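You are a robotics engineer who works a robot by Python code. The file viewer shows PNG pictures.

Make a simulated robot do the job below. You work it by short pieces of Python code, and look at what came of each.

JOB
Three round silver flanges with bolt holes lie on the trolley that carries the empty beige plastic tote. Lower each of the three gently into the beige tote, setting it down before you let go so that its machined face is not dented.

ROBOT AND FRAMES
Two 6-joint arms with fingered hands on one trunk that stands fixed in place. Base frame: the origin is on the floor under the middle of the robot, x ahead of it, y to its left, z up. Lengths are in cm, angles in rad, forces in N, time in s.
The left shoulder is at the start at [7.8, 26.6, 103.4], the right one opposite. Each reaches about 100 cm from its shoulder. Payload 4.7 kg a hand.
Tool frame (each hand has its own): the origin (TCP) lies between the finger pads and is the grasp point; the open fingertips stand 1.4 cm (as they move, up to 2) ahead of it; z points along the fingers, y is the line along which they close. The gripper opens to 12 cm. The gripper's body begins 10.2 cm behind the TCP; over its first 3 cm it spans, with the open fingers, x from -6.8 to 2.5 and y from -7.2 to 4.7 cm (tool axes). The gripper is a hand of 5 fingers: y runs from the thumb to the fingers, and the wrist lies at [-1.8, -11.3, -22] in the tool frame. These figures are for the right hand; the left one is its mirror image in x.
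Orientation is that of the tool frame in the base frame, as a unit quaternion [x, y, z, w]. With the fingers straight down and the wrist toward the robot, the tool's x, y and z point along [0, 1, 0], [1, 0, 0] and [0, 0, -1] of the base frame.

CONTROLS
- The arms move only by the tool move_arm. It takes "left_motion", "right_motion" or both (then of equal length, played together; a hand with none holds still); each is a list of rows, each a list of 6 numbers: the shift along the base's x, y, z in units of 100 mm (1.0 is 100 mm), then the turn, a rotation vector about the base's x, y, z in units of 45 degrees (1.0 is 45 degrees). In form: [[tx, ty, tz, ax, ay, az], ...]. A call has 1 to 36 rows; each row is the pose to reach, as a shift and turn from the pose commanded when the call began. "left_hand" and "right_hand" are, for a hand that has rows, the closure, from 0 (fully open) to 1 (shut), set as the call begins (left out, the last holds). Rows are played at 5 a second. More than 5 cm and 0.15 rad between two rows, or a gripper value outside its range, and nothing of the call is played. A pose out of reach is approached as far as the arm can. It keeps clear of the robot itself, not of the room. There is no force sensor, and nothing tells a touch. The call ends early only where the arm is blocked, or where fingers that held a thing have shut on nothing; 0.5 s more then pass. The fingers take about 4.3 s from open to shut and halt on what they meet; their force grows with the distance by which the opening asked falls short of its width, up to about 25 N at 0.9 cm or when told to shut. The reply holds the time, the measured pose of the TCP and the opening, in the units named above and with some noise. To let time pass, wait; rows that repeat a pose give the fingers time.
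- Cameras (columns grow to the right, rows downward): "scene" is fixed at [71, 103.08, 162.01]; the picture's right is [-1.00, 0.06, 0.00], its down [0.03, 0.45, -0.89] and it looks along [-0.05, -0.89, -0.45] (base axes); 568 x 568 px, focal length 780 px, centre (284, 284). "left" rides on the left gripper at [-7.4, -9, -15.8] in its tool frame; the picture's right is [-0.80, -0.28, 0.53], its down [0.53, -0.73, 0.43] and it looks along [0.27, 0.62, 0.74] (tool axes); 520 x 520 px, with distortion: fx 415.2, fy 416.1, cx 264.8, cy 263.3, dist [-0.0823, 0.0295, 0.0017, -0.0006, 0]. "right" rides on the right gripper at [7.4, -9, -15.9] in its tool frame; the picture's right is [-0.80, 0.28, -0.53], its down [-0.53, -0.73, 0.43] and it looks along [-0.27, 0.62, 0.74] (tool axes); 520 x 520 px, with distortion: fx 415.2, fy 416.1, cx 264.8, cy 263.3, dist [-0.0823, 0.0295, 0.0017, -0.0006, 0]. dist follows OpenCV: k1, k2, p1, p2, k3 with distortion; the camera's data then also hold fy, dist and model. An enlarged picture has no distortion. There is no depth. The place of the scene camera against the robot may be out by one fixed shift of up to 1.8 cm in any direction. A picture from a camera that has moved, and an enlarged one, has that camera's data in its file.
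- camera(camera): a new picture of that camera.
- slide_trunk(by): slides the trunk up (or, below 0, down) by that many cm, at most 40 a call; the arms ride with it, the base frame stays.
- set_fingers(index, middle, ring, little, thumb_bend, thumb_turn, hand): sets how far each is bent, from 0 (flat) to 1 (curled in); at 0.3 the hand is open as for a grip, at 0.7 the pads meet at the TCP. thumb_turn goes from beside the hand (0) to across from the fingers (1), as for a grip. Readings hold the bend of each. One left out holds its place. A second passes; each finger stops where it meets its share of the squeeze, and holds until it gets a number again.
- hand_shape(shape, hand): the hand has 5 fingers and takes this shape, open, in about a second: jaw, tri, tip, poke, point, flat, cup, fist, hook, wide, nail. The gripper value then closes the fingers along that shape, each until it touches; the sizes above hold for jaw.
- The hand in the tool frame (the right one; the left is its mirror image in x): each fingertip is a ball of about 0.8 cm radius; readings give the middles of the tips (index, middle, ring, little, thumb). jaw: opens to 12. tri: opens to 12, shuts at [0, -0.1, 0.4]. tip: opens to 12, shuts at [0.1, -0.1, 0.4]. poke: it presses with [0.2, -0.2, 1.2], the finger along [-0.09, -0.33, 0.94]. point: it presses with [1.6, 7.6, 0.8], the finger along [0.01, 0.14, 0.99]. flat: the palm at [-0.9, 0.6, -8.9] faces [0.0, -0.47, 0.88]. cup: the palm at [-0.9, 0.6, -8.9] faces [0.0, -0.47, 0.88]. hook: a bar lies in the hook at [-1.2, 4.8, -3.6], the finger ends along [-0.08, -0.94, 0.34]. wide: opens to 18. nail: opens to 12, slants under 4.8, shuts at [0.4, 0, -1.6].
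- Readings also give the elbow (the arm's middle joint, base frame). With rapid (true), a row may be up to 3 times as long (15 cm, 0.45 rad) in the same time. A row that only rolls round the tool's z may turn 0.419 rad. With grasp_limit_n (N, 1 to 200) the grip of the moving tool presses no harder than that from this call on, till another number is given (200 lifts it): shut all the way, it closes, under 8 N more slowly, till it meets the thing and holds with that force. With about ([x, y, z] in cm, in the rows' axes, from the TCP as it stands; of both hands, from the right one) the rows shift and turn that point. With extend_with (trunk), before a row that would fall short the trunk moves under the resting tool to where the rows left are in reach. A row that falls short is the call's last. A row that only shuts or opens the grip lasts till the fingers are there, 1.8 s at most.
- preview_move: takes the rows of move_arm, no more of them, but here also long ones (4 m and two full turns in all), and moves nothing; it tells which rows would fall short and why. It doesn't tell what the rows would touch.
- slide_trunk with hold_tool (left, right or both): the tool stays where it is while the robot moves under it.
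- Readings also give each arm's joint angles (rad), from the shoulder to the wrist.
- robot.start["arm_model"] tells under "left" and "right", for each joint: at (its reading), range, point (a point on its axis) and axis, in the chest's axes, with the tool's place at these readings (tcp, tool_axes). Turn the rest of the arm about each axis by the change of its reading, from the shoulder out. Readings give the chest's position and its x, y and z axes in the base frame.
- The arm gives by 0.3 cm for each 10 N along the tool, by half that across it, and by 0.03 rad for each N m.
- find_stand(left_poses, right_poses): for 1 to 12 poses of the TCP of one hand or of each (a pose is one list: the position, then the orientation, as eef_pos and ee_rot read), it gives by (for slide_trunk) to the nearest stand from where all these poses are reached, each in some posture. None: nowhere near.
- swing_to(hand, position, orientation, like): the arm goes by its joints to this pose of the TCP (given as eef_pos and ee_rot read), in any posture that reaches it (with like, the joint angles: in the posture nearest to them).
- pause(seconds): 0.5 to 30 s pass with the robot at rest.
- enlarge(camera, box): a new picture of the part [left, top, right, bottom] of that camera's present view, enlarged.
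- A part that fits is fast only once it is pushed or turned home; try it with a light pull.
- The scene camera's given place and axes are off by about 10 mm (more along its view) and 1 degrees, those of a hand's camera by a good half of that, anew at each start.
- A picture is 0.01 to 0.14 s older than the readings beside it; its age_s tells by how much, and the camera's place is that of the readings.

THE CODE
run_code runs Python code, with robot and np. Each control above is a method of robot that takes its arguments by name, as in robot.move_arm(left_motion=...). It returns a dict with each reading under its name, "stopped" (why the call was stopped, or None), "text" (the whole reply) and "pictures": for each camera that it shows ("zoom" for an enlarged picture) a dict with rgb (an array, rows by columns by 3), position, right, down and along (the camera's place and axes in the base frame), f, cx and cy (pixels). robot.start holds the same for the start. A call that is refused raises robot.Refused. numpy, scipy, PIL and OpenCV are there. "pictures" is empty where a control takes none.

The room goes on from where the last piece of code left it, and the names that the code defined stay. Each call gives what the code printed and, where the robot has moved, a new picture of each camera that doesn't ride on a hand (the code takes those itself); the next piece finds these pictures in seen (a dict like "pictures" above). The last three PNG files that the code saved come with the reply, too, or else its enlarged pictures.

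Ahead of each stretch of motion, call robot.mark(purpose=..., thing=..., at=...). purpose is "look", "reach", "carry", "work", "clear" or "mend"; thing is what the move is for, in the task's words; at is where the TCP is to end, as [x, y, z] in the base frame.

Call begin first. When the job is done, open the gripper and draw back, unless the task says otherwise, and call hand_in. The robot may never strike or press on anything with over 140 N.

Request:
begin()

```text
The code runs in /workdir/runs/start0.
time_s: 0.0
left_eef_pos: [44.1, 40.58, 111.59]
left_ee_rot: [0.706, 0.708, 0.0, 0.0]
left_width: 11.94
left_shape: jaw
left_bend: [0.3, 0.3, 0.3, 0.3, 0.3, 0.97]
left_fingertips: [[-0.68, 6.82, 0.38], [1.26, 6.78, 0.52], [3.28, 6.88, 0.02], [5.15, 6.76, -2.1], [0.01, -6.93, 0.31]]
left_joint angles: [0.391, 2.367, 0.0, 2.161, 2.075, -0.946, 0.649]
left_elbow: [3.43, 56.56, 133.58]
right_eef_pos: [29.45, -41.8, 121.2]
right_ee_rot: [0.707, 0.707, -0.001, 0.0]
right_width: 11.96
right_shape: jaw
right_bend: [0.3, 0.3, 0.3, 0.3, 0.3, 0.97]
right_fingertips: [[0.73, 6.85, 0.4], [-1.33, 6.81, 0.45], [-3.19, 6.87, 0.02], [-5.04, 6.64, -2.23], [-0.03, -6.94, 0.26]]
right_joint angles: [1.129, 2.07, 0.0, 2.114, 2.183, -1.733, 0.789]
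right_elbow: [2.74, -64.42, 123.12]
trunk travel left (down, up): [-50.9, 43.1]
chest position: [0.06, -0.03, 103.17]
chest axes: [[1.0, 0.0, -0.0014], [0.0, 1.0, 0.0002], [0.0014, -0.0002, 1.0]]
at 0 s; pictures: scene
```

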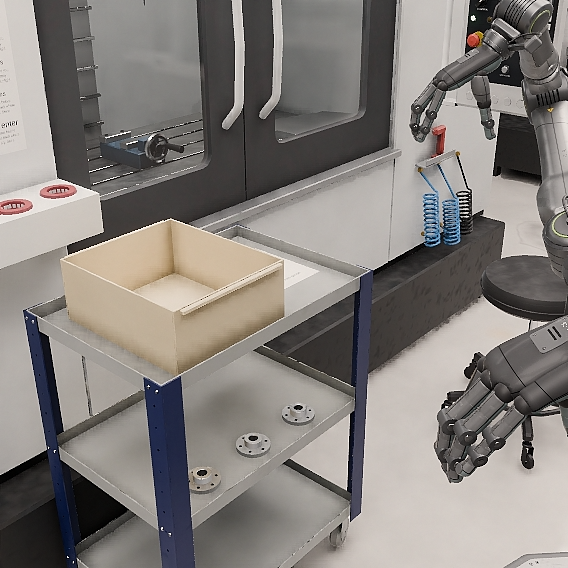

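```python
import json
from PIL import Image
print(robot.start.keys())
print(robot.start['arm_model'])
sc=robot.start['pictures']['scene']
print({k:v for k,v in sc.items() if k!='rgb'})
L=robot.camera(camera='left')['pictures']['left']
R=robot.camera(camera='right')['pictures']['right']
print({k:v for k,v in L.items() if k!='rgb'})
print({k:v for k,v in R.items() if k!='rgb'})
Image.fromarray(L['rgb']).save('L0.png');Image.fromarray(R['rgb']).save('R0.png')
z=robot.enlarge(camera='scene',box=[160,370,340,550])['pictures']['zoom']
print({k:v for k,v in z.items() if k!='rgb'}, z['rgb'].shape)
Image.fromarray(z['rgb']).save('z0.png')
```

```text
dict_keys(['stopped', 'text', 'time_s', 'left_eef_pos', 'left_ee_rot', 'left_width', 'left_shape', 'left_bend', 'left_fingertips', 'left_joint angles', 'left_elbow', 'right_eef_pos', 'right_ee_rot', 'right_width', 'right_shape', 'right_bend', 'right_fingertips', 'right_joint angles', 'right_elbow', 'trunk travel left (down, up)', 'chest position', 'chest axes', 'pictures', 'arm_model'])
{'left': {'at': [0.3913, 2.36614, 0.0, 2.16089, 2.07502, -0.94684, 0.64891], 'range': [[-1.15192, 2.96706], [-0.40143, 2.56563], [0.0, 0.0], [0.03491, 2.51327], [-2.86234, 2.86234], [-2.00713, 2.00713], [-3.00197, 3.00197]], 'point': [[6.85, 19.15, 0.04], [7.7, 26.66, 0.2], [5.37, 35.76, 8.9], [2.91, 56.64, 30.39], [13.15, 53.25, 32.1], [32.42, 42.4, 30.46], [35.75, 42.41, 26.08]], 'axis': [[0.0004, -0.9554, -0.2953], [0.9239, -0.1126, 0.3658], [0.0, 0.0, 0.0], [0.3365, 0.6943, -0.6362], [-0.869, 0.4892, 0.0741], [-0.4801, -0.7976, -0.365], [-0.6047, -0.0005, 0.7964]], 'slides': [False, False, False, False, False, False, False], 'tcp': [43.85, 40.63, 8.47], 'tool_axes': [[-0.0015, 1.0, -0.0005], [1.0, 0.0015, 0.0036], [0.0036, -0.0005, -1.0]]}, 'right':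 {'at': [1.1294, 2.06926, 0.0, 2.11359, 2.18428, -1.73398, 0.78802], 'range': [[-1.15192, 2.96706], [-0.40143, 2.56563], [0.0, 0.0], [0.03491, 2.51327], [-2.86234, 2.86234], [-2.00713, 2.00713], [-3.00197, 3.00197]], 'point': [[6.85, -19.1, 0.05], [8.87, -26.28, 1.27], [6.58, -37.96, 6.01], [2.61, -64.34, 19.88], [7.6, -59.12, 28.08], [17.73, -43.6, 40.25], [21.05, -43.6, 35.86]], 'axis': [[-0.0004, -0.9553, 0.2957], [-0.4259, -0.2674, -0.8643], [0.0, 0.0, 0.0], [-0.8869, 0.3122, 0.3405], [0.4571, 0.6998, 0.549], [0.5653, -0.7051, 0.4281], [0.6034, -0.0005, -0.7975]], 'slides': [False, False, False, False, False, False, False], 'tcp': [29.12, -41.83, 18.24], 'tool_axes': [[0.0002, 1.0, -0.0005], [1.0, -0.0002, 0.0019], [0.0019, -0.0005, -1.0]]}}
{'position': array([ 71.  , 103.08, 162.01]), 'right': array([-0.9983,  0.0576,  0.    ]), 'down': array([ 0.0258,  0.4474, -0.894 ]), 'along': array([-0.0515, -0.8925, -0.4481]), 'f': 780.3, 'cx': 284.0, 'cy': 284.0, 'age_s': 0.049}
{'position': array([ 35.21,  33.08, 127.51]), 'right': array([-0.2775, -0.8043, -0.5254]), 'down': array([-0.7339,  0.5304, -0.4244]), 'along': array([ 0.6201,  0.2679, -0.7375]), 'f': 415.2, 'cx': 264.8, 'cy': 263.3, 'fy': 416.1, 'dist': array([-0.0823,  0.0295,  0.0017, -0.0006,  0.    ]), 'model': 'radial', 'age_s': 0.044}
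{'position': array([ 20.52, -34.43, 137.27]), 'right': array([ 0.2799, -0.804 ,  0.5246]), 'down': array([-0.7332, -0.5318, -0.4237]), 'along': array([ 0.6197, -0.266 , -0.7384]), 'f': 415.2, 'cx': 264.8, 'cy': 263.3, 'fy': 416.1, 'dist': array([-0.0823,  0.0295,  0.0017, -0.0006,  0.    ]), 'model': 'radial', 'age_s': 0.024}
{'position': array([ 71.  , 103.08, 162.01]), 'right': array([-0.9983,  0.0576,  0.    ]), 'down': array([ 0.0258,  0.4474, -0.894 ]), 'along': array([-0.0515, -0.8925, -0.4481]), 'f': 2462.2, 'cx': 391.3, 'cy': -271.4, 'age_s': 0.049} (568, 568, 3)
at 0 s; pictures: L0.png, R0.png, z0.png
```

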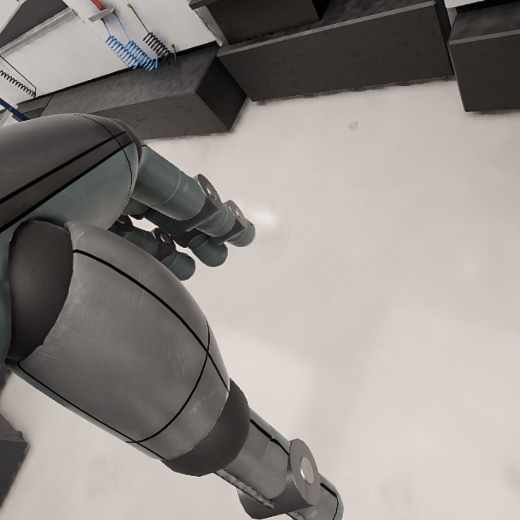

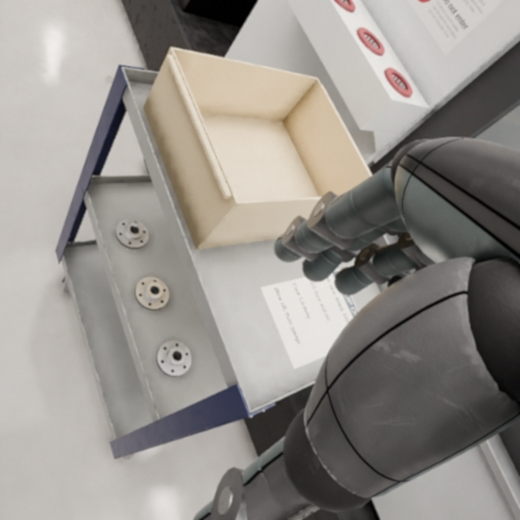

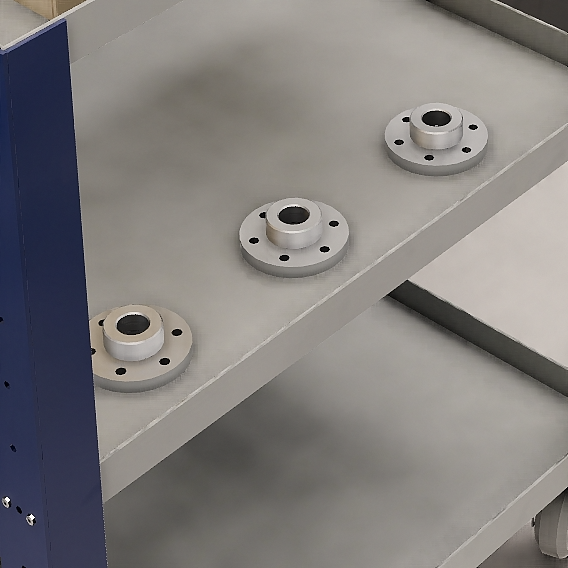

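```python
def zoom(cam,box,name):
    z=robot.enlarge(camera=cam,box=box)['pictures']['zoom']
    Image.fromarray(z['rgb']).save(name+'.png')
    return z
z0=z
r1=zoom('right',[70,200,260,390],'r1')
r2=zoom('right',[240,250,380,390],'r2')
r3=zoom('right',[30,30,480,480],'r3')
for q in (r1,r3): print({k:v for k,v in q.items() if k!='rgb'}, q['rgb'].shape)
```

```text
{'position': array([ 20.52, -34.43, 137.27]), 'right': array([ 0.2799, -0.804 ,  0.5246]), 'down': array([-0.7332, -0.5318, -0.4237]), 'along': array([ 0.6197, -0.266 , -0.7384]), 'f': 1111.1, 'cx': 532.8, 'cy': 173.6, 'age_s': 0.024} (520, 520, 3)
{'position': array([ 20.52, -34.43, 137.27]), 'right': array([ 0.2799, -0.804 ,  0.5246]), 'down': array([-0.7332, -0.5318, -0.4237]), 'along': array([ 0.6197, -0.266 , -0.7384]), 'f': 458.8, 'cx': 271.2, 'cy': 270.8, 'age_s': 0.024} (520, 520, 3)
at 0 s; pictures: r1.png, r2.png, r3.png
```

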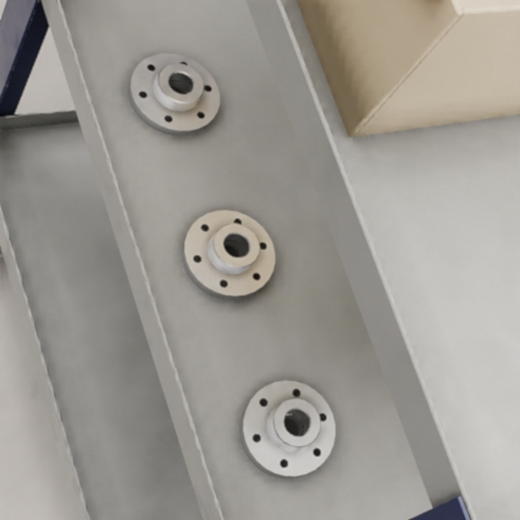

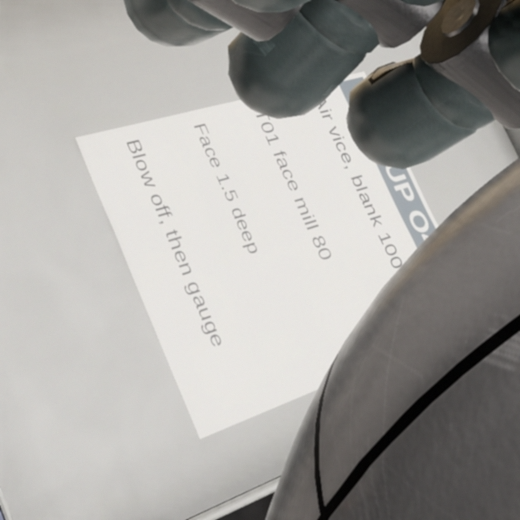

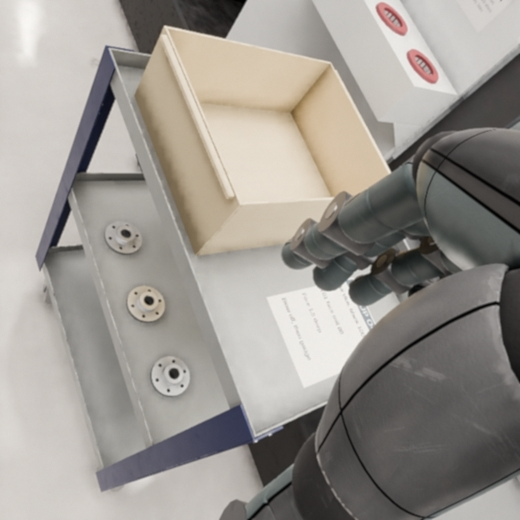

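```python
import cv2
def ray(p,u,v):
    if 'dist' in p:
        K=np.array([[p['f'],0,p['cx']],[0,p['fy'],p['cy']],[0,0,1]])
        x,y=cv2.undistortPoints(np.array([[[u,v]]],float),K,np.array(p['dist']))[0,0]
    else:
        x=(u-p['cx'])/p['f'];y=(v-p['cy'])/p['f']
    d=x*np.array(p['right'])+y*np.array(p['down'])+np.array(p['along'])
    return np.array(p['position'],float),d/np.linalg.norm(d)
def tri(*rays):
    A=np.zeros((3,3));b=np.zeros(3)
    for o,d in rays:
        M=np.eye(3)-np.outer(d,d);A+=M;b+=M@o
    P=np.linalg.solve(A,b)
    return P,[np.linalg.norm(np.cross(P-o,d)) for o,d in rays]
def onz(r,z):
    o,d=r;return o+d*(z-o[2])/d[2]
def proj(p,P):
    q=np.array(P)-p['position'];x=q@p['right']/(q@p['along']);y=q@p['down']/(q@p['along'])
    if 'dist' in p:
        k1,k2,p1,p2,k3=p['dist'];r2=x*x+y*y;s=1+k1*r2+k2*r2*r2
        x,y=x*s+2*p1*x*y+p2*(r2+2*x*x),y*s+p1*(r2+2*y*y)+2*p2*x*y
        return np.stack([p['f']*x+p['cx'],p['fy']*y+p['cy']],-1)
    return np.stack([p['f']*x+p['cx'],p['f']*y+p['cy']],-1)
np.set_printoptions(precision=2,suppress=True,linewidth=160)
for a,b in [((133,324),(181,83)),((294,214),(236.5,245)),((436,118),(297,423))]:
    print(tri(ray(z0,*a),ray(r1,*b)))
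s1=zoom('scene',[10,200,210,400],'s1')
s2=zoom('scene',[190,190,390,390],'s2')
s3=zoom('scene',[200,340,400,540],'s3')
```

```text
(array([ 80.9 , -31.29,  48.84]), [np.float64(0.28427583541690865), np.float64(0.2842758354168829)])
(array([ 69.5 , -42.94,  48.76]), [np.float64(0.29448967036821877), np.float64(0.2944896703682242)])
(array([ 58.1 , -54.8 ,  48.37]), [np.float64(0.3440649201199857), np.float64(0.3440649201199847)])
at 0 s; pictures: s1.png, s2.png, s3.png
```

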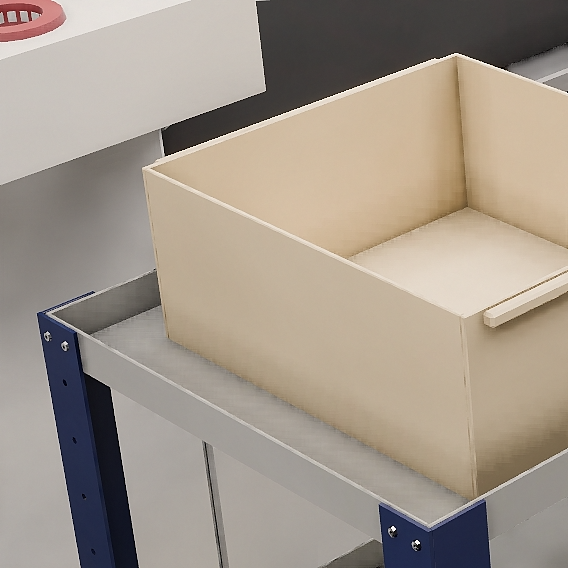

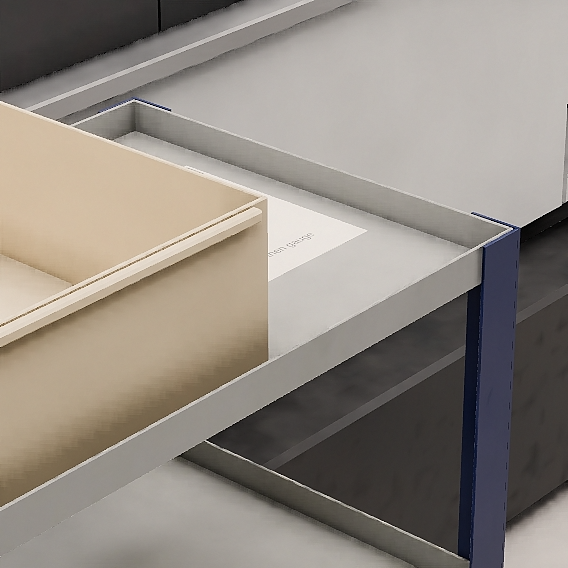

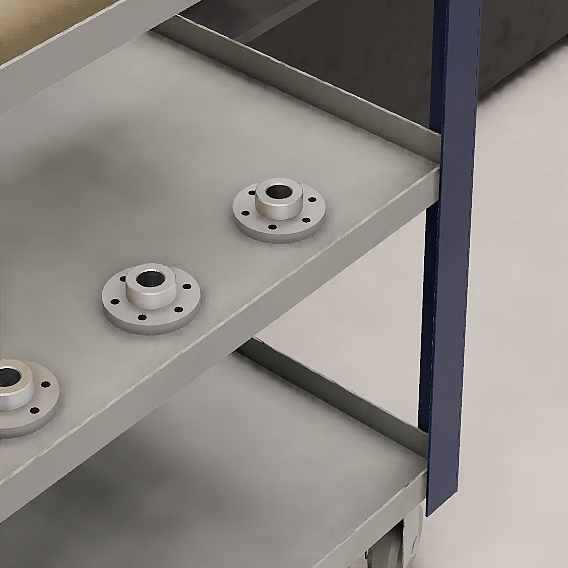

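```python
r4=zoom('right',[50,30,270,250],'r4')
r5=zoom('right',[190,50,390,250],'r5')
r6=zoom('right',[95,290,295,490],'r6')
```

```text
at 0 s; pictures: r4.png, r5.png, r6.png
```

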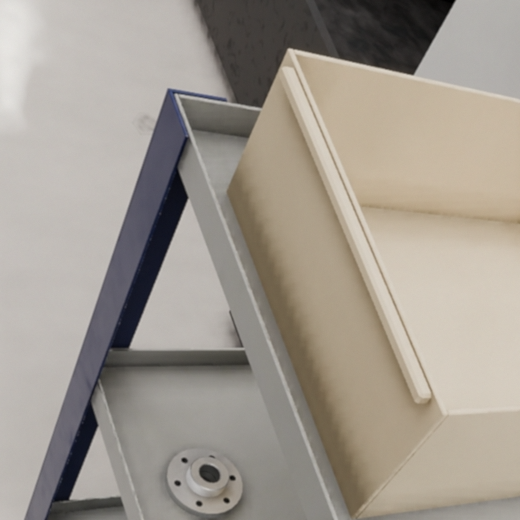

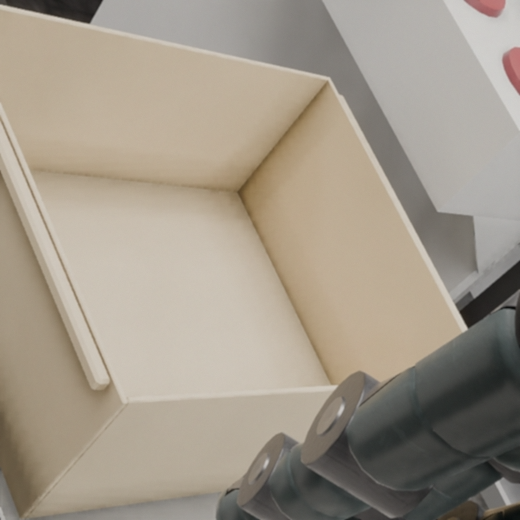

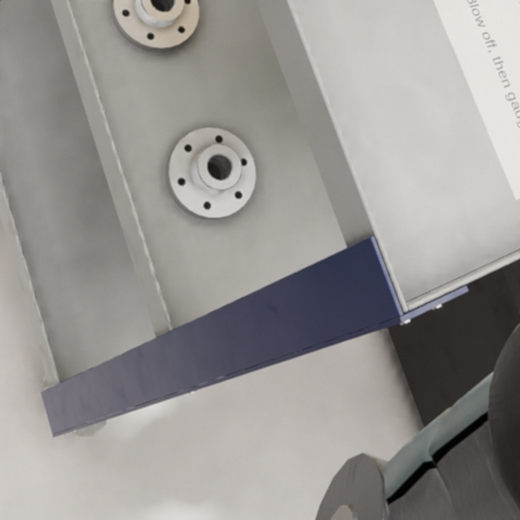

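```python
pts={
'tote A top (front,left)':[(s1,466,317),(r4,290,50)],
'tote B top (front,right)':[(s2,267,198),(r4,445,412)],
'tote C top (back,left)':[(s1,143,167),(r5,330,78)],
'trolley front-left top':[(s1,429,530),(r4,169,91)],
'trolley front-right top':[(s2,520,228),(r6,402,316)],
'post FR inner top':[(s2,484,247),(r6,372,237)],
'post FR bottom out':[(s3,457,491),(r6,53,436)],
'post FR bottom in':[(s3,426,517),(r6,42,392)],
'mid lip at FR post':[(s3,439,166),(r6,170,329)],
'paper':[(s2,367,231),(r2,199,438)],
}
P={}
for k,v in pts.items():
    p,e=tri(*[ray(*a) for a in v]);P[k]=p;print(k,p,np.array(e))
zt=np.mean([P[k][2] for k in P if k.startswith('tote')])
print('tote D', onz(ray(s1,457,54),zt))
for zz in (77,78,79,80,81,82):
    print(zz,'D floor',onz(ray(s1,468,207),zz),'C floor',onz(ray(r5,240,191),zz),'B bottom',onz(ray(r4,357,517),zz),'A bottom',onz(ray(r4,228,193),zz),'C bottom',onz(ray(s1,167,339),zz))
print('BL',onz(ray(s1,38,313),P['trolley front-left top'][2]),'BR',onz(ray(s2,135,98),P['trolley front-left top'][2]))
```

```text
tote A top (front,left) [ 83.65 -20.84  94.88] [0.07 0.07]
tote B top (front,right) [ 62.73 -42.42  94.71] [0.19 0.19]
tote C top (back,left) [108.76 -45.91  94.5 ] [0.13 0.13]
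trolley front-left top [ 86.   -13.36  83.72] [0.15 0.15]
trolley front-right top [ 40.72 -59.96  83.13] [0.02 0.02]
post FR inner top [ 44.1  -56.72  83.01] [0.1 0.1]
post FR bottom out [ 39.62 -60.02   8.32] [0.67 0.67]
post FR bottom in [ 43.07 -56.79   8.2 ] [0.7 0.7]
mid lip at FR post [ 43.81 -56.63  49.2 ] [0.4 0.4]
paper [ 52.63 -66.94  79.85] [0.01 0.01]
tote D [ 87.4  -65.93  94.7 ]
77 D floor [ 88.16 -74.02  77.  ] C floor [114.4  -46.87  77.  ] B bottom [ 65.37 -43.31  77.  ] A bottom [ 87.55 -20.03  77.  ] C bottom [110.15 -51.44  77.  ]
78 D floor [ 87.96 -71.93  78.  ] C floor [112.84 -46.66  78.  ] B bottom [ 64.62 -43.17  78.  ] A bottom [ 86.44 -20.27  78.  ] C bottom [109.69 -49.62  78.  ]
79 D floor [ 87.76 -69.85  79.  ] C floor [111.28 -46.45  79.  ] B bottom [ 63.88 -43.02  79.  ] A bottom [ 85.33 -20.51  79.  ] C bottom [109.23 -47.8   79.  ]
80 D floor [ 87.55 -67.77  80.  ] C floor [109.73 -46.25  80.  ] B bottom [ 63.14 -42.87  80.  ] A bottom [ 84.22 -20.75  80.  ] C bottom [108.77 -45.99  80.  ]
81 D floor [ 87.35 -65.68  81.  ] C floor [108.17 -46.04  81.  ] B bottom [ 62.39 -42.73  81.  ] A bottom [ 83.11 -20.99  81.  ] C bottom [108.31 -44.17  81.  ]
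82 D floor [ 87.15 -63.6   82.  ] C floor [106.61 -45.83  82.  ] B bottom [ 61.65 -42.58  82.  ] A bottom [ 81.99 -21.23  82.  ] C bottom [107.85 -42.35  82.  ]
BL [117.31 -43.76  83.72] BR [ 72.24 -88.58  83.72]
at 0 s; pictures: none, as the robot has not moved
```

```python
s4=zoom('scene',[223,414,283,474],'s4')
r7=zoom('right',[144,328,204,388],'r7')
s5=zoom('scene',[368,0,568,200],'s5')
print(s4['f'],r7['f'])
```

```text
7386.7 3524.0
at 0 s; pictures: s4.png, r7.png, s5.png
```

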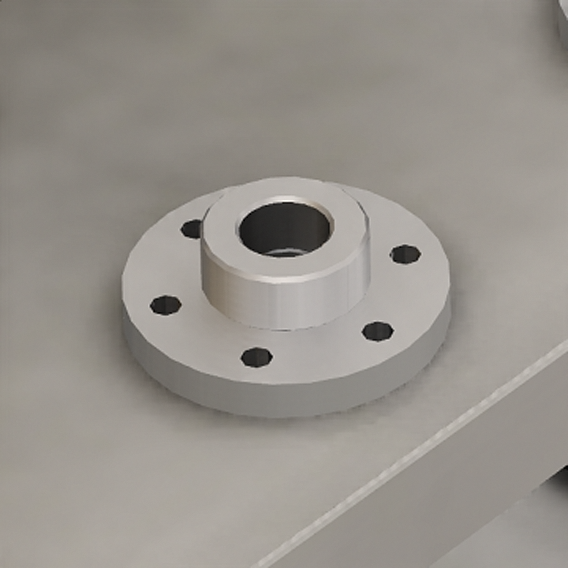

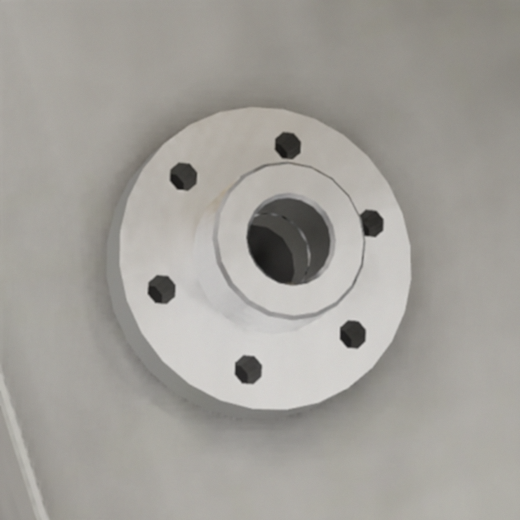

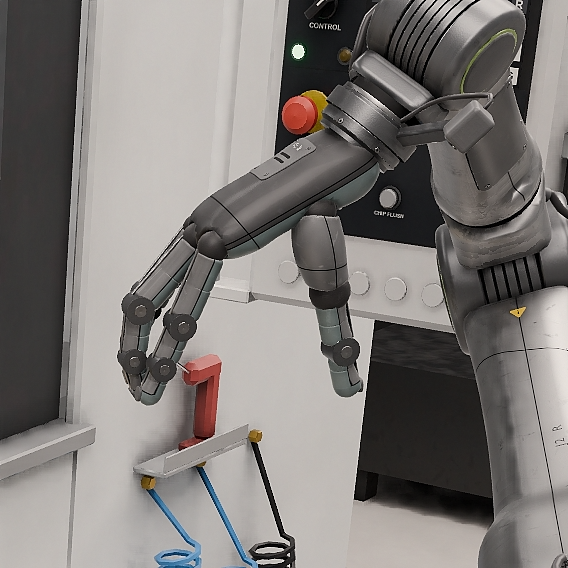

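```python
from scipy.spatial.transform import Rotation as Ro
from scipy.optimize import least_squares
AM=robot.start['arm_model']['right']
q0=np.array(AM['at']);PT=np.array(AM['point']);AX=np.array(AM['axis']);RG=np.array(AM['range'])
T0=np.array(AM['tcp']);RT0=np.array(AM['tool_axes']).T
act=[0,1,3,4,5,6]
def fk(q,zc):
    Rm=np.eye(3);t=np.array([0,0,zc],float);js=[]
    for i in range(7):
        js.append(Rm@PT[i]+t)
        if i==2: continue
        Ri=Ro.from_rotvec(AX[i]/np.linalg.norm(AX[i])*(q[i]-q0[i])).as_matrix()
        t=Rm@(PT[i]-Ri@PT[i])+t;Rm=Rm@Ri
    return Rm@T0+t,Rm@RT0,np.array(js)
RD=np.array([[0,1,0],[1,0,0],[0,0,-1.]])
def Ryaw(d): return Ro.from_euler('z',d,degrees=True).as_matrix()@RD
def ik(p,Rw,zc,qi=None):
    qi=q0.copy() if qi is None else np.array(qi,float)
    def f(x):
        q=np.zeros(7);q[act]=x
        a,b,_=fk(q,zc)
        return np.r_[a-p,30*Ro.from_matrix(b@Rw.T).as_rotvec()]
    r=least_squares(f,np.clip(qi[act],RG[act,0]+1e-4,RG[act,1]-1e-4),bounds=(RG[act,0],RG[act,1]))
    q=np.zeros(7);q[act]=r.x
    return q,np.linalg.norm(r.fun)
FR=np.array([40.72,-59.96,0]);U=np.array([0.697,0.717,0]);W=np.array([0.717,-0.697,0]);Z=np.array([0,0,1.])
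def uw(p): 
    p=np.array(p)-FR;return np.stack([p@U,p@W,p[...,2]],-1)
def xyz(u,w,z): return FR+u*U+w*W+z*Z
F=[np.array([80.9,-31.3,48.8]),np.array([69.5,-42.9,48.7]),np.array([58.1,-54.8,48.5])]
for k in P: print(k,uw(P[k]))
for zc in (103.2,93,83,73):
  for yaw in (-44,-25):
    for i,f_ in enumerate(F):
        q,e=ik(f_,Ryaw(yaw),zc);js=fk(q,zc)[2]
        print(zc,yaw,i,round(e,2),q,'elbow',js[3],uw(js[3]),'wrist',uw(js[5]))
print()
for zc in (113,103.2,93):
  for yaw in (-44,-20):
    for (u,w) in ((43,21),(37,12),(50,12)):
      for zz in (83.5,102):
        q,e=ik(xyz(u,w,zz),Ryaw(yaw),zc);js=fk(q,zc)[2]
        print(zc,yaw,u,w,zz,round(e,2),q,'elbow',uw(js[3]),'wrist',uw(js[5]))
```

```text
9.  94.5]
trolley front-left top [64.97 -0.01 83.72]
trolley front-right top [-0.   -0.   83.13]
post FR inner top [ 4.67  0.17 83.01]
post FR bottom out [-0.81 -0.75  8.32]
post FR bottom in [ 3.91 -0.52  8.2 ]
mid lip at FR post [ 4.54 -0.11 49.2 ]
paper [ 3.29 13.41 79.85]
103.2 -44 0 0.0 [ 0.74  0.13  0.    0.86 -0.36 -1.18  0.99] elbow [ 39.05 -28.01  73.98] [ 21.74 -23.47  73.98] wrist [46.73 -2.51 70.83]
103.2 -44 1 0.0 [ 0.4   0.29  0.    1.38 -0.18 -1.34  0.84] elbow [ 27.56 -37.51  67.06] [  6.92 -25.08  67.06] wrist [30.47 -2.6  70.73]
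103.2 -44 2 0.0 [ 0.14  0.55  0.    1.62  0.07 -1.31  0.86] elbow [ 16.06 -48.67  67.63] [ -9.09 -25.55  67.63] wrist [13.99 -2.48 70.53]
103.2 -25 0 0.0 [ 0.67  0.17  0.    0.97 -0.15 -1.07  0.61] elbow [ 37.22 -30.48  72.43] [ 18.7  -23.06  72.43] wrist [43.14 -1.3  70.83]
103.2 -25 1 0.0 [ 0.36  0.36  0.    1.41  0.05 -1.2   0.52] elbow [ 25.89 -40.34  67.16] [  3.73 -24.3   67.16] wrist [26.88 -1.39 70.73]
103.2 -25 2 0.0 [ 0.1   0.62  0.    1.61  0.31 -1.13  0.54] elbow [ 14.33 -51.4   69.06] [-12.26 -24.89  69.06] wrist [10.4  -1.27 70.53]
93 -44 0 0.0 [ 0.75  0.16  0.    1.14 -0.3  -1.45  0.88] elbow [ 39.66 -29.14  64.49] [ 21.36 -22.25  64.49] wrist [46.73 -2.51 70.83]
93 -44 1 0.0 [ 0.46  0.36  0.    1.59 -0.11 -1.6   0.8 ] elbow [ 29.74 -39.81  58.92] [  6.79 -21.92  58.92] wrist [30.47 -2.6  70.73]
93 -44 2 0.0 [ 0.18  0.68  0.    1.82  0.2  -1.55  0.9 ] elbow [ 17.72 -53.07  61.04] [-11.09 -21.3   61.04] wrist [13.99 -2.48 70.53]
93 -25 0 0.0 [ 0.7   0.21  0.    1.22 -0.1  -1.35  0.56] elbow [ 38.17 -31.79  63.34] [ 18.42 -21.46  63.34] wrist [43.14 -1.3  70.83]
93 -25 1 0.0 [ 0.42  0.43  0.    1.62  0.13 -1.47  0.53] elbow [ 27.95 -43.07  59.25] [  3.22 -20.93  59.25] wrist [26.88 -1.39 70.73]
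93 -25 2 0.0 [ 0.13  0.77  0.    1.81  0.42 -1.35  0.64] elbow [ 15.46 -56.09  63.1 ] [-14.83 -20.8   63.1 ] wrist [10.4  -1.27 70.53]
83 -44 0 0.0 [ 0.83  0.2   0.    1.29 -0.26 -1.67  0.81] elbow [ 42.09 -30.12  57.43] [ 22.35 -19.82  57.43] wrist [46.73 -2.51 70.83]
83 -44 1 0.0 [ 0.56  0.44  0.    1.73 -0.03 -1.83  0.78] elbow [ 33.43 -42.17  52.62] [  7.68 -17.63  52.62] wrist [30.47 -2.6  70.73]
83 -44 2 0.0 [ 0.27  0.83  0.    1.95  0.36 -1.75  0.96] elbow [ 20.6  -57.42  56.42] [-12.2  -16.19  56.42] wrist [13.99 -2.48 70.53]
83 -25 0 0.0 [ 0.78  0.26  0.    1.37 -0.05 -1.57  0.53] elbow [ 40.83 -33.01  56.44] [ 19.4  -18.71  56.44] wrist [43.14 -1.3  70.83]
83 -25 1 0.0 [ 0.52  0.52  0.    1.75  0.22 -1.69  0.56] elbow [ 31.49 -45.81  53.15] [  3.71 -16.49  53.15] wrist [26.88 -1.39 70.73]
83 -25 2 0.0 [ 0.21  0.94  0.    1.94  0.58 -1.51  0.74] elbow [ 17.68 -60.6   59.15] [-16.52 -16.07  59.15] wrist [10.4  -1.27 70.53]
73 -44 0 0.0 [ 0.95  0.25  0.    1.36 -0.21 -1.86  0.76] elbow [ 45.28 -30.97  52.2 ] [ 23.96 -16.94  52.2 ] wrist [46.73 -2.51 70.83]
73 -44 1 0.75 [ 0.7   0.53  0.    1.78  0.07 -2.01  0.77] elbow [ 37.5  -44.46  47.89] [  8.86 -13.11  47.89] wrist [30.23 -2.32 70.27]
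73 -44 2 0.0 [ 0.41  0.98  0.    2.02  0.55 -1.91  1.04] elbow [ 23.89 -60.9   53.3 ] [-12.4  -11.41  53.3 ] wrist [13.99 -2.48 70.53]
73 -25 0 0.0 [ 0.9   0.31  0.    1.44  0.01 -1.76  0.52] elbow [ 44.21 -34.05  51.32] [ 21.01 -15.56  51.32] wrist [43.14 -1.3  70.83]
73 -25 1 0.0 [ 0.66  0.62  0.    1.82  0.33 -1.89  0.6 ] elbow [ 35.68 -48.11  48.72] [  4.99 -11.87  48.72] wrist [26.88 -1.39 70.73]
73 -25 2 0.0 [ 0.33  1.11  0.    2.    0.77 -1.63  0.83] elbow [ 20.15 -64.05  56.58] [-17.27 -11.9   56.58] wrist [10.4  -1.27 70.53]

113 -44 43 21 83.5 0.0 [ 0.96  0.43  0.    1.02 -0.05 -1.52  0.74] elbow [ 19.07 -12.11  94.99] wrist [ 41.17   9.66 105.53]
113 -44 43 21 102 0.0 [ 1.21  0.51  0.    1.03 -0.01 -1.77  0.65] elbow [ 21.29  -9.01 105.87] wrist [ 41.17   9.66 124.03]
113 -44 37 12 83.5 0.0 [ 0.73  0.43  0.    1.56 -0.04 -1.83  0.75] elbow [ 12.88 -14.83  87.19] wrist [ 35.18   0.66 105.53]
113 -44 37 12 102 3.01 [ 1.    0.56  0.    1.52  0.08 -2.01  0.7 ] elbow [15.58 -8.83 98.68] wrist [ 34.91   2.33 122.66]
113 -44 50 12 83.5 0.0 [ 0.95  0.25  0.    1.17 -0.21 -1.67  0.8 ] elbow [ 24.04 -17.02  92.17] wrist [ 48.17   0.66 105.53]
113 -44 50 12 102 0.0 [ 1.21  0.34  0.    1.17 -0.14 -1.92  0.72] elbow [ 26.8  -13.15 103.39] wrist [ 48.17   0.66 124.03]
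113 -20 43 21 83.5 0.0 [ 0.91  0.5   0.    1.08  0.23 -1.4   0.35] elbow [ 15.46 -10.89  94.31] wrist [ 36.72  11.38 105.53]
113 -20 43 21 102 0.0 [ 1.16  0.59  0.    1.09  0.29 -1.67  0.32] elbow [ 17.75  -7.56 105.18] wrist [ 36.72  11.38 124.03]
113 -20 37 12 83.5 0.0 [ 0.68  0.53  0.    1.6   0.27 -1.68  0.46] elbow [  8.39 -13.36  87.44] wrist [ 30.72   2.38 105.53]
113 -20 37 12 102 0.0 [ 0.97  0.65  0.    1.6   0.4  -1.96  0.48] elbow [11.67 -7.41 99.23] wrist [ 30.72   2.38 124.03]
113 -20 50 12 83.5 0.0 [ 0.89  0.32  0.    1.26  0.06 -1.55  0.45] elbow [ 20.45 -15.5   90.94] wrist [ 43.72   2.38 105.53]
113 -20 50 12 102 0.0 [ 1.15  0.42  0.    1.26  0.15 -1.82  0.43] elbow [ 23.36 -11.22 102.25] wrist [ 43.72   2.38 124.03]
103.2 -44 43 21 83.5 0.0 [ 1.08  0.47  0.    1.06 -0.02 -1.68  0.7 ] elbow [ 20.04 -10.2   90.27] wrist [ 41.17   9.66 105.53]
103.2 -44 43 21 102 0.0 [ 1.39  0.55  0.    0.9  -0.01 -1.82  0.6 ] elbow [ 22.85  -8.8  104.1 ] wrist [ 41.17   9.66 124.03]
103.2 -44 37 12 83.5 0.0 [ 0.87  0.5   0.    1.59  0.02 -2.    0.73] elbow [ 14.55 -11.37  83.09] wrist [ 35.18   0.66 105.53]
103.2 -44 37 12 102 5.5 [ 1.2   0.61  0.    1.34  0.1  -2.01  0.63] elbow [18.02 -7.24 97.35] wrist [ 35.53   4.42 122.47]
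103.2 -44 50 12 83.5 0.0 [ 1.07  0.3   0.    1.21 -0.17 -1.82  0.76] elbow [ 25.45 -14.73  87.63] wrist [ 48.17   0.66 105.53]
103.2 -44 50 12 102 0.0 [ 1.38  0.39  0.    1.06 -0.12 -1.98  0.68] elbow [ 28.17 -12.42 101.62] wrist [ 48.17   0.66 124.03]
103.2 -20 43 21 83.5 0.0 [ 1.03  0.55  0.    1.12  0.27 -1.56  0.35] elbow [16.42 -8.84 89.63] wrist [ 36.72  11.38 105.53]
103.2 -20 43 21 102 0.0 [ 1.34  0.62  0.    0.96  0.28 -1.73  0.28] elbow [ 19.55  -7.2  103.2 ] wrist [ 36.72  11.38 124.03]
103.2 -20 37 12 83.5 0.0 [ 0.82  0.6   0.    1.63  0.35 -1.84  0.48] elbow [ 9.89 -9.83 83.38] wrist [ 30.72   2.38 105.53]
103.2 -20 37 12 102 1.57 [ 1.14  0.71  0.    1.49  0.45 -2.01  0.45] elbow [13.27 -5.73 96.8 ] wrist [ 30.16   3.35 123.37]
103.2 -20 50 12 83.5 0.0 [ 1.02  0.38  0.    1.29  0.11 -1.71  0.44] elbow [ 21.9  -12.96  86.49] wrist [ 43.72   2.38 105.53]
103.2 -20 50 12 102 0.0 [ 1.33  0.46  0.    1.16  0.17 -1.89  0.4 ] elbow [ 24.96 -10.33 100.36] wrist [ 43.72   2.38 124.03]
93 -44 43 21 83.5 0.0 [ 1.23  0.52  0.    1.01 -0.01 -1.78  0.64] elbow [21.52 -8.89 87.  ] wrist [ 41.17   9.66 105.53]
93 -44 43 21 102 0.0 [ 1.65  0.57  0.    0.59 -0.06 -1.76  0.54] elbow [ 24.25 -10.87 104.89] wrist [ 41.17   9.66 124.03]
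93 -44 37 12 83.5 3.47 [ 1.03  0.57  0.    1.5   0.09 -2.01  0.69] elbow [15.82 -8.47 79.82] wrist [ 34.91   2.65 104.02]
93 -44 37 12 102 5.97 [ 1.52  0.61  0.    0.97 -0.   -2.01  0.51] elbow [22.11 -8.7  99.96] wrist [ 37.75   5.98 124.73]
93 -44 50 12 83.5 0.0 [ 1.23  0.35  0.    1.16 -0.14 -1.93  0.72] elbow [ 27.03 -12.96  84.53] wrist [ 48.17   0.66 105.53]
93 -44 50 12 102 0.0 [ 1.61  0.43  0.    0.82 -0.12 -1.96  0.64] elbow [ 29.1  -13.54 101.48] wrist [ 48.17   0.66 124.03]
93 -20 43 21 83.5 0.0 [ 1.18  0.6   0.    1.07  0.29 -1.68  0.32] elbow [18.02 -7.41 86.28] wrist [ 36.72  11.38 105.53]
93 -20 43 21 102 0.0 [ 1.59  0.64  0.    0.69  0.23 -1.72  0.2 ] elbow [ 21.37  -8.89 103.35] wrist [ 36.72  11.38 124.03]
93 -20 37 12 83.5 0.0 [ 0.99  0.66  0.    1.59  0.41 -1.98  0.48] elbow [12.01 -7.09 80.35] wrist [ 30.72   2.38 105.53]
93 -20 37 12 102 3.37 [ 1.37  0.73  0.    1.26  0.42 -2.01  0.34] elbow [16.11 -5.81 95.75] wrist [ 30.41   4.86 123.23]
93 -20 50 12 83.5 0.0 [ 1.18  0.43  0.    1.25  0.15 -1.83  0.42] elbow [ 23.61 -11.    83.38] wrist [ 43.72   2.38 105.53]
93 -20 50 12 102 0.0 [ 1.55  0.5   0.    0.94  0.16 -1.9   0.35] elbow [ 26.29 -11.19  99.83] wrist [ 43.72   2.38 124.03]
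at 0 s; pictures: none, as the robot has not moved
```

```python
rng=np.random.default_rng(0)
def allik(p,Rw,zc,n=25):
    out=[]
    for k in range(n):
        qi=RG[:,0]+rng.random(7)*(RG[:,1]-RG[:,0])
        q,e=ik(p,Rw,zc,qi)
        if e<0.05 and not any(np.abs(q-o).max()<0.05 for o in out): out.append(q)
    return out
for k in P: print(k,uw(P[k]))
print('D',uw([87.4,-65.93,94.7]))
for nm,p,yaw in [('start',np.array([29.45,-41.8,121.2]),0),('F1',F[0],-30),('F3',F[2],-30),('F3out',F[2]-20*W+8*Z,-30),('tote',xyz(43,21,84),-30),('tote',xyz(43,21,102),-30),('front',xyz(40,-10,100),-30)]:
    for q in allik(p,Ryaw(yaw),103.2):
        js=fk(q,103.2)[2];print(nm,q,'elbow',js[3])
print('stool',[onz(ray(sc,525,275),z) for z in (45,55,65)], onz(ray(sc,528,466),0), onz(ray(sc,470,380),0))
print('dark box',onz(ray(sc,500,270),0),onz(ray(L,247,95),0),onz(ray(L,230,132),0), onz(ray(L,25,445),0), onz(ray(L,250,100),0),onz(ray(L,455,78),0))
```

```text
tote A top (front,left) [57.97  3.52 94.88]
tote B top (front,right) [27.92  3.55 94.71]
tote C top (back,left) [57.5 39.  94.5]
trolley front-left top [64.97 -0.01 83.72]
trolley front-right top [-0.   -0.   83.13]
post FR inner top [ 4.67  0.17 83.01]
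post FR bottom out [-0.81 -0.75  8.32]
post FR bottom in [ 3.91 -0.52  8.2 ]
mid lip at FR post [ 4.54 -0.11 49.2 ]
paper [ 3.29 13.41 79.85]
D [28.26 37.63 94.7 ]
start [ 1.12  2.07  0.    2.12 -0.96  1.73 -2.35] elbow [  2.81 -64.39 123.05]
start [ 1.12  2.06  0.    2.12  2.18 -1.73  0.79] elbow [  2.83 -64.39 123.04]
F1 [ 0.69  0.16  0.    0.95 -0.22 -1.1   0.71] elbow [ 37.57 -29.81  72.68]
F3 [ 0.11  0.6   0.    1.62  0.24 -1.17  0.63] elbow [ 14.67 -50.7   68.64]
F3out [-0.13  0.4   0.    2.31  0.03 -1.63  0.66] elbow [  4.49 -43.3   63.86]
tote [ 1.05  0.52  0.    1.11  0.14 -1.62  0.49] elbow [ 46.5  -40.63  89.93]
tote [ 1.35  0.59  0.    0.96  0.15 -1.77  0.41] elbow [ 49.66 -39.57 103.28]
stool [array([ -25.25, -132.09,   45.  ]), array([ -17.03, -111.99,   55.  ]), array([ -8.8 , -91.89,  65.  ])] [-17.24 -86.94   0.  ] [ -12.11 -136.04    0.  ]
dark box [ -52.11 -228.61    0.  ] [255.5   53.13   0.  ] [235.82  71.22  -0.  ] [129.51 238.     0.  ] [249.21  52.96   0.  ] [168.57 -24.59  -0.  ]
at 0 s; pictures: none, as the robot has not moved
```

```python
def boxd(p,lo,hi):
    p=np.atleast_2d(p);return np.linalg.norm(np.maximum(np.maximum(np.array(lo)-p,p-np.array(hi)),0),axis=-1)
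OB={'top':([0,0,79],[65,43.5,80]),'toplip':([0,-0.2,79],[65,0.3,83.5]),'mid':([0,0,45],[65,43.5,46]),'midlip':([0,-0.2,45],[65,0.3,49.4]),
'postR':([-0.5,-0.4,8],[4.7,4.7,83.5]),'postL':([60.2,-0.4,8],[65.2,4.7,83.7]),
'toteF':([27.9,3.5,80],[58,4.1,94.9]),'handle':([29,2.3,93],[57,3.6,94.9]),'toteB':([27.9,37.5,80],[58,38.5,94.9]),'toteR':([27.9,3.5,80],[28.6,38.5,94.9]),'toteL':([57.2,3.5,80],[58,38.5,94.9])}
def clear(pts):
    q=uw(np.atleast_2d(pts));d={k:boxd(q,*v).min() for k,v in OB.items()};k=min(d,key=d.get);return k,round(float(d[k]),1)
def seg(a,b,n=15): return a+np.linspace(0,1,n)[:,None]*(b-a)
p0=np.array(robot.start['right_eef_pos'])
for tgt in [xyz(36,-26,66),xyz(38,-22,62),xyz(30,-30,80)]:
    q1,e=ik(tgt,Ryaw(-28),103.2,[0.3,0.2,0,1.8,-0.2,-1.5,0.7]);print(tgt,q1,e)
    for s in np.linspace(0,1,9):
        p,Rw,js=fk(q0+(q1-q0)*s,103.2)
        dl=np.linalg.norm(np.cross(p-p0,(tgt-p0)/np.linalg.norm(tgt-p0)))
        print('  ',p,'off',round(dl,1),'z',Rw[:,2],clear(p),clear(seg(js[3],js[5])))
for zc in (115,120,125):
    print('zc',zc)
    for nm,p in [('F2',F[1]),('F3',F[2]),('far',xyz(43,23,83.5)),('nl',xyz(49,13.5,83.5)),('nr',xyz(38,13.5,83.5)),('front',xyz(43,-6,100)),('front',xyz(30,-12,85))]:
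        q,e=ik(p,Ryaw(-28),zc,[0.8,0.4,0,1.2,0,-1.5,0.6]);js=fk(q,zc)[2]
        print('  ',nm,round(e,2),q,clear(seg(js[3],js[5])))
```

```text
[ 47.17 -16.03  66.  ] [ 0.19 -0.4   0.    2.37 -0.65 -1.87  0.08] 3.6622743414693626
   [ 29.12 -41.83 121.44] off 0.3 z [ 0. -0. -1.] ('handle', 42.7) ('postR', 54.7)
   [ 40.68 -44.08 115.51] off 10.6 z [ 0.05 -0.09 -0.99] ('toteF', 30.2) ('postR', 42.8)
   [ 50.57 -43.41 107.78] off 18.5 z [ 0.13 -0.13 -0.98] ('toteF', 17.7) ('postR', 29.5)
   [ 57.82 -40.44  99.16] off 23.0 z [ 0.2  -0.12 -0.97] ('handle', 6.4) ('postR', 15.9)
   [ 61.94 -36.12  90.57] off 24.1 z [ 0.26 -0.09 -0.96] ('handle', 4.4) ('postR', 8.3)
   [ 62.89 -31.37  82.64] off 22.2 z [ 0.27 -0.05 -0.96] ('toplip', 3.8) ('toplip', 15.4)
   [ 60.81 -26.82  75.73] off 17.8 z [ 0.24 -0.02 -0.97] ('toplip', 9.1) ('toplip', 21.9)
   [ 55.9  -22.63  70.1 ] off 11.1 z [ 0.14  0.01 -0.99] ('toplip', 17.4) ('toplip', 26.8)
   [ 48.48 -18.54  66.21] off 2.7 z [-0.04  0.06 -1.  ] ('toplip', 26.4) ('toplip', 32.3)
[ 51.43 -17.38  62.  ] [ 0.15 -0.4   0.    2.21 -0.65 -1.67  0.17] 1.2297373379532375
   [ 29.12 -41.83 121.44] off 0.2 z [ 0. -0. -1.] ('handle', 42.7) ('postR', 54.7)
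   [ 41.3 -43.9 116. ] off 10.7 z [ 0.06 -0.06 -1.  ] ('toteF', 30.1) ('postR', 42.8)
   [ 51.83 -43.29 108.32] off 18.6 z [ 0.14 -0.06 -0.99] ('toteF', 17.3) ('postR', 29.5)
   [ 59.7  -40.58  99.28] off 23.0 z [ 0.21 -0.04 -0.98] ('handle', 5.2) ('postR', 15.9)
   [ 64.36 -36.54  89.81] off 24.0 z [ 0.26 -0.   -0.97] ('toteF', 2.9) ('postR', 8.6)
   [ 65.71 -31.91  80.73] off 21.8 z [ 0.27  0.02 -0.96] ('toplip', 1.4) ('toplip', 14.3)
   [ 63.85 -27.21  72.68] off 16.9 z [ 0.24  0.03 -0.97] ('toplip', 8.7) ('toplip', 18.9)
   [ 59.1  -22.64  66.21] off 9.7 z [ 0.15  0.02 -0.99] ('toplip', 18.0) ('toplip', 24.1)
   [ 51.93 -18.21  62.  ] off 1.0 z [-0.01  0.02 -1.  ] ('midlip', 24.4) ('toplip', 30.7)
[ 40.12 -17.54  80.  ] [ 0.36 -0.4   0.    2.51 -0.85 -2.01 -0.1 ] 10.206698126478294
   [ 29.12 -41.83 121.44] off 0.3 z [ 0. -0. -1.] ('handle', 42.7) ('postR', 54.7)
   [ 40.52 -44.43 115.9 ] off 11.2 z [ 0.08 -0.14 -0.99] ('toteF', 30.6) ('postR', 42.9)
   [ 50.43 -43.78 109.4 ] off 20.0 z [ 0.19 -0.22 -0.96] ('toteF', 19.0) ('postR', 29.9)
   [ 57.81 -40.71 102.62] off 25.5 z [ 0.31 -0.23 -0.92] ('handle', 9.1) ('postR', 16.5)
   [ 62.09 -36.43  96.14] off 27.8 z [ 0.39 -0.22 -0.89] ('handle', 3.6) ('postR', 7.6)
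   [ 63.15 -32.11  90.14] off 27.0 z [ 0.42 -0.2  -0.89] ('handle', 6.3) ('postR', 13.8)
   [ 61.06 -28.34  84.5 ] off 23.6 z [ 0.38 -0.17 -0.91] ('toplip', 7.3) ('toplip', 23.2)
   [ 55.91 -24.96  79.16] off 17.5 z [ 0.26 -0.13 -0.96] ('toplip', 13.3) ('toplip', 30.6)
   [ 47.82 -21.22  74.69] off 9.1 z [ 0.04 -0.04 -1.  ] ('toplip', 22.1) ('toplip', 35.7)
zc 115
   F2 0.0 [ 0.39  0.28  0.    1.04 -0.07 -0.87  0.61] ('toplip', 8.4)
   F3 0.0 [ 0.13  0.48  0.    1.27  0.18 -0.84  0.52] ('postR', 5.7)
   far 0.0 [ 0.95  0.48  0.    0.95  0.13 -1.34  0.47] ('handle', 6.8)
   nl 0.0 [ 0.89  0.31  0.    1.2  -0.02 -1.53  0.56] ('handle', 8.3)
   nr 0.0 [ 0.7   0.47  0.    1.51  0.14 -1.65  0.55] ('handle', 7.6)
   front 7.95 [ 0.79  0.08  0.    1.98 -0.37 -2.01  0.39] ('handle', 24.3)
   front 4.03 [ 0.32  0.05  0.    2.37 -0.36 -2.01  0.32] ('handle', 28.3)
zc 120
   F2 0.0 [ 0.44  0.26  0.    0.79 -0.12 -0.68  0.65] ('toplip', 7.9)
   F3 0.0 [ 0.17  0.44  0.    1.07  0.15 -0.69  0.5 ] ('postR', 5.9)
   far 0.0 [ 0.91  0.45  0.    0.88  0.11 -1.24  0.48] ('handle', 8.5)
   nl 0.0 [ 0.84  0.29  0.    1.14 -0.04 -1.43  0.58] ('handle', 9.2)
   nr 0.0 [ 0.65  0.44  0.    1.46  0.1  -1.55  0.55] ('handle', 8.4)
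   front 5.34 [ 0.72  0.08  0.    1.98 -0.33 -2.01  0.42] ('handle', 25.1)
   front 0.87 [ 0.29  0.1   0.    2.32 -0.26 -2.01  0.39] ('handle', 27.8)
zc 125
   F2 0.0 [ 0.62  0.24  0.    0.27 -0.27 -0.34  0.83] ('toplip', 6.6)
   F3 0.0 [ 0.24  0.41  0.    0.81  0.14 -0.49  0.47] ('postR', 6.1)
   far 0.0 [ 0.89  0.42  0.    0.77  0.09 -1.11  0.49] ('handle', 10.2)
   nl 0.0 [ 0.81  0.27  0.    1.06 -0.07 -1.31  0.59] ('handle', 10.0)
   nr 0.0 [ 0.61  0.4   0.    1.39  0.07 -1.44  0.55] ('handle', 9.2)
   front 2.59 [ 0.67  0.08  0.    1.97 -0.3  -2.01  0.44] ('handle', 26.4)
   front 0.0 [ 0.21  0.07  0.    2.25 -0.26 -1.88  0.4 ] ('handle', 27.8)
at 0 s; pictures: none, as the robot has not moved
```

```python
def Ryt(yaw,tilt): # tilt>0: fingers lean forward
    return Ro.from_euler('z',yaw,degrees=True).as_matrix()@Ro.from_euler('y',-tilt,degrees=True).as_matrix()@RD
HP=np.array([[0.7,6.8,0.4],[-5.1,6.7,-2.2],[-3.3,6.9,0],[0,-6.9,0.2],[1,7.5,-4],[-5.5,7.5,-4],[1.5,4,-10],[-6,4,-10],[7.4,-9,-15.9],[0,-6,-10]])
def ptsof(q,zc):
    p,Rw,js=fk(q,zc);return p,Rw,p+HP@Rw.T,seg(js[3],js[5],8)
res=[]
pre=xyz(45,-10,58)
for x in (35,42,49,55):
 for y in (-40,-33,-26):
  for z in (70,85,100,112):
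   for yaw,tilt in ((-10,15),(-10,30),(10,15),(10,30)):
    tgt=np.array([x,y,z],float)
    q1,e=ik(tgt,Ryt(yaw,tilt),103.2,[0.5,0.4,0,2.1,0.2,-1.7,0.5])
    if e>0.05 or q1[1]>1.15 or q1[5]<-1.96 or q1[1]<-0.3 or q1[3]>2.47: continue
    dl=0;c=99;c2=99;ln=0;pp=p0
    for s in np.linspace(0,1,11):
        p,Rw,h,fa=ptsof(q0+(q1-q0)*s,103.2)
        dl=max(dl,np.linalg.norm(np.cross(p-p0,(tgt-p0)/np.linalg.norm(tgt-p0))));c=min(c,clear(h)[1]);c2=min(c2,clear(fa)[1]);ln+=np.linalg.norm(p-pp);pp=p
    res.append((c,x,y,z,yaw,tilt,round(dl,1),c2,round(ln+np.linalg.norm(pre-tgt),1),q1))
for r in sorted(res,key=lambda r:-r[0])[:40]: print(*r)
```

```text
8.1 55 -33 100 10 15 4.6 13.6 81.6 [ 0.83  1.07  0.    2.37  1.14 -1.82  0.82]
1.6 55 -26 70 10 30 12.6 12.5 84.0 [ 0.01  0.23  0.    2.4   0.26 -1.22  0.06]
1.5 55 -33 85 10 15 7.2 12.6 80.3 [ 0.45  0.87  0.    2.45  0.8  -1.69  0.64]
1.2 55 -40 85 -10 15 6.9 14.0 82.6 [ 0.41  0.94  0.    2.45  0.63 -1.81  0.85]
0.8 55 -26 70 -10 30 15.0 11.3 88.5 [ 0.01 -0.12  0.    2.42 -0.22 -1.26  0.03]
0.3 49 -40 70 10 30 14.0 15.3 93.0 [-0.27  0.89  0.    2.38  0.4  -0.75  0.54]
0.0 49 -40 70 10 15 11.6 16.1 89.9 [-0.1   0.94  0.    2.38  0.63 -1.13  0.5 ]
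0.0 55 -40 70 -10 15 12.0 13.4 89.6 [ 0.11  0.63  0.    2.34  0.28 -1.52  0.57]
0.0 55 -40 70 -10 30 13.4 13.8 91.8 [-0.05  0.54  0.    2.37  0.06 -1.18  0.54]
0.0 55 -40 70 10 15 11.3 12.7 88.7 [ 0.06  0.84  0.    2.24  0.66 -1.2   0.37]
0.0 55 -40 70 10 30 13.1 12.3 90.8 [-0.1   0.81  0.    2.26  0.49 -0.82  0.4 ]
0.0 55 -33 70 -10 15 13.2 12.1 86.8 [ 0.17  0.33  0.    2.39  0.07 -1.68  0.37]
0.0 55 -33 70 -10 30 13.8 12.5 88.4 [ 0.    0.22  0.    2.42 -0.07 -1.28  0.29]
0.0 55 -33 70 10 15 11.3 13.2 84.5 [ 0.14  0.57  0.    2.33  0.5  -1.44  0.29]
0.0 55 -33 70 10 30 12.2 13.7 85.6 [-0.03  0.54  0.    2.35  0.39 -1.05  0.26]
0.0 55 -26 70 -10 15 15.5 10.2 87.9 [ 0.2  -0.    0.    2.41 -0.18 -1.71  0.13]
0.0 55 -26 70 10 15 12.8 11.7 84.0 [ 0.19  0.27  0.    2.38  0.3  -1.62  0.13]
at 0 s; pictures: none, as the robot has not moved
```

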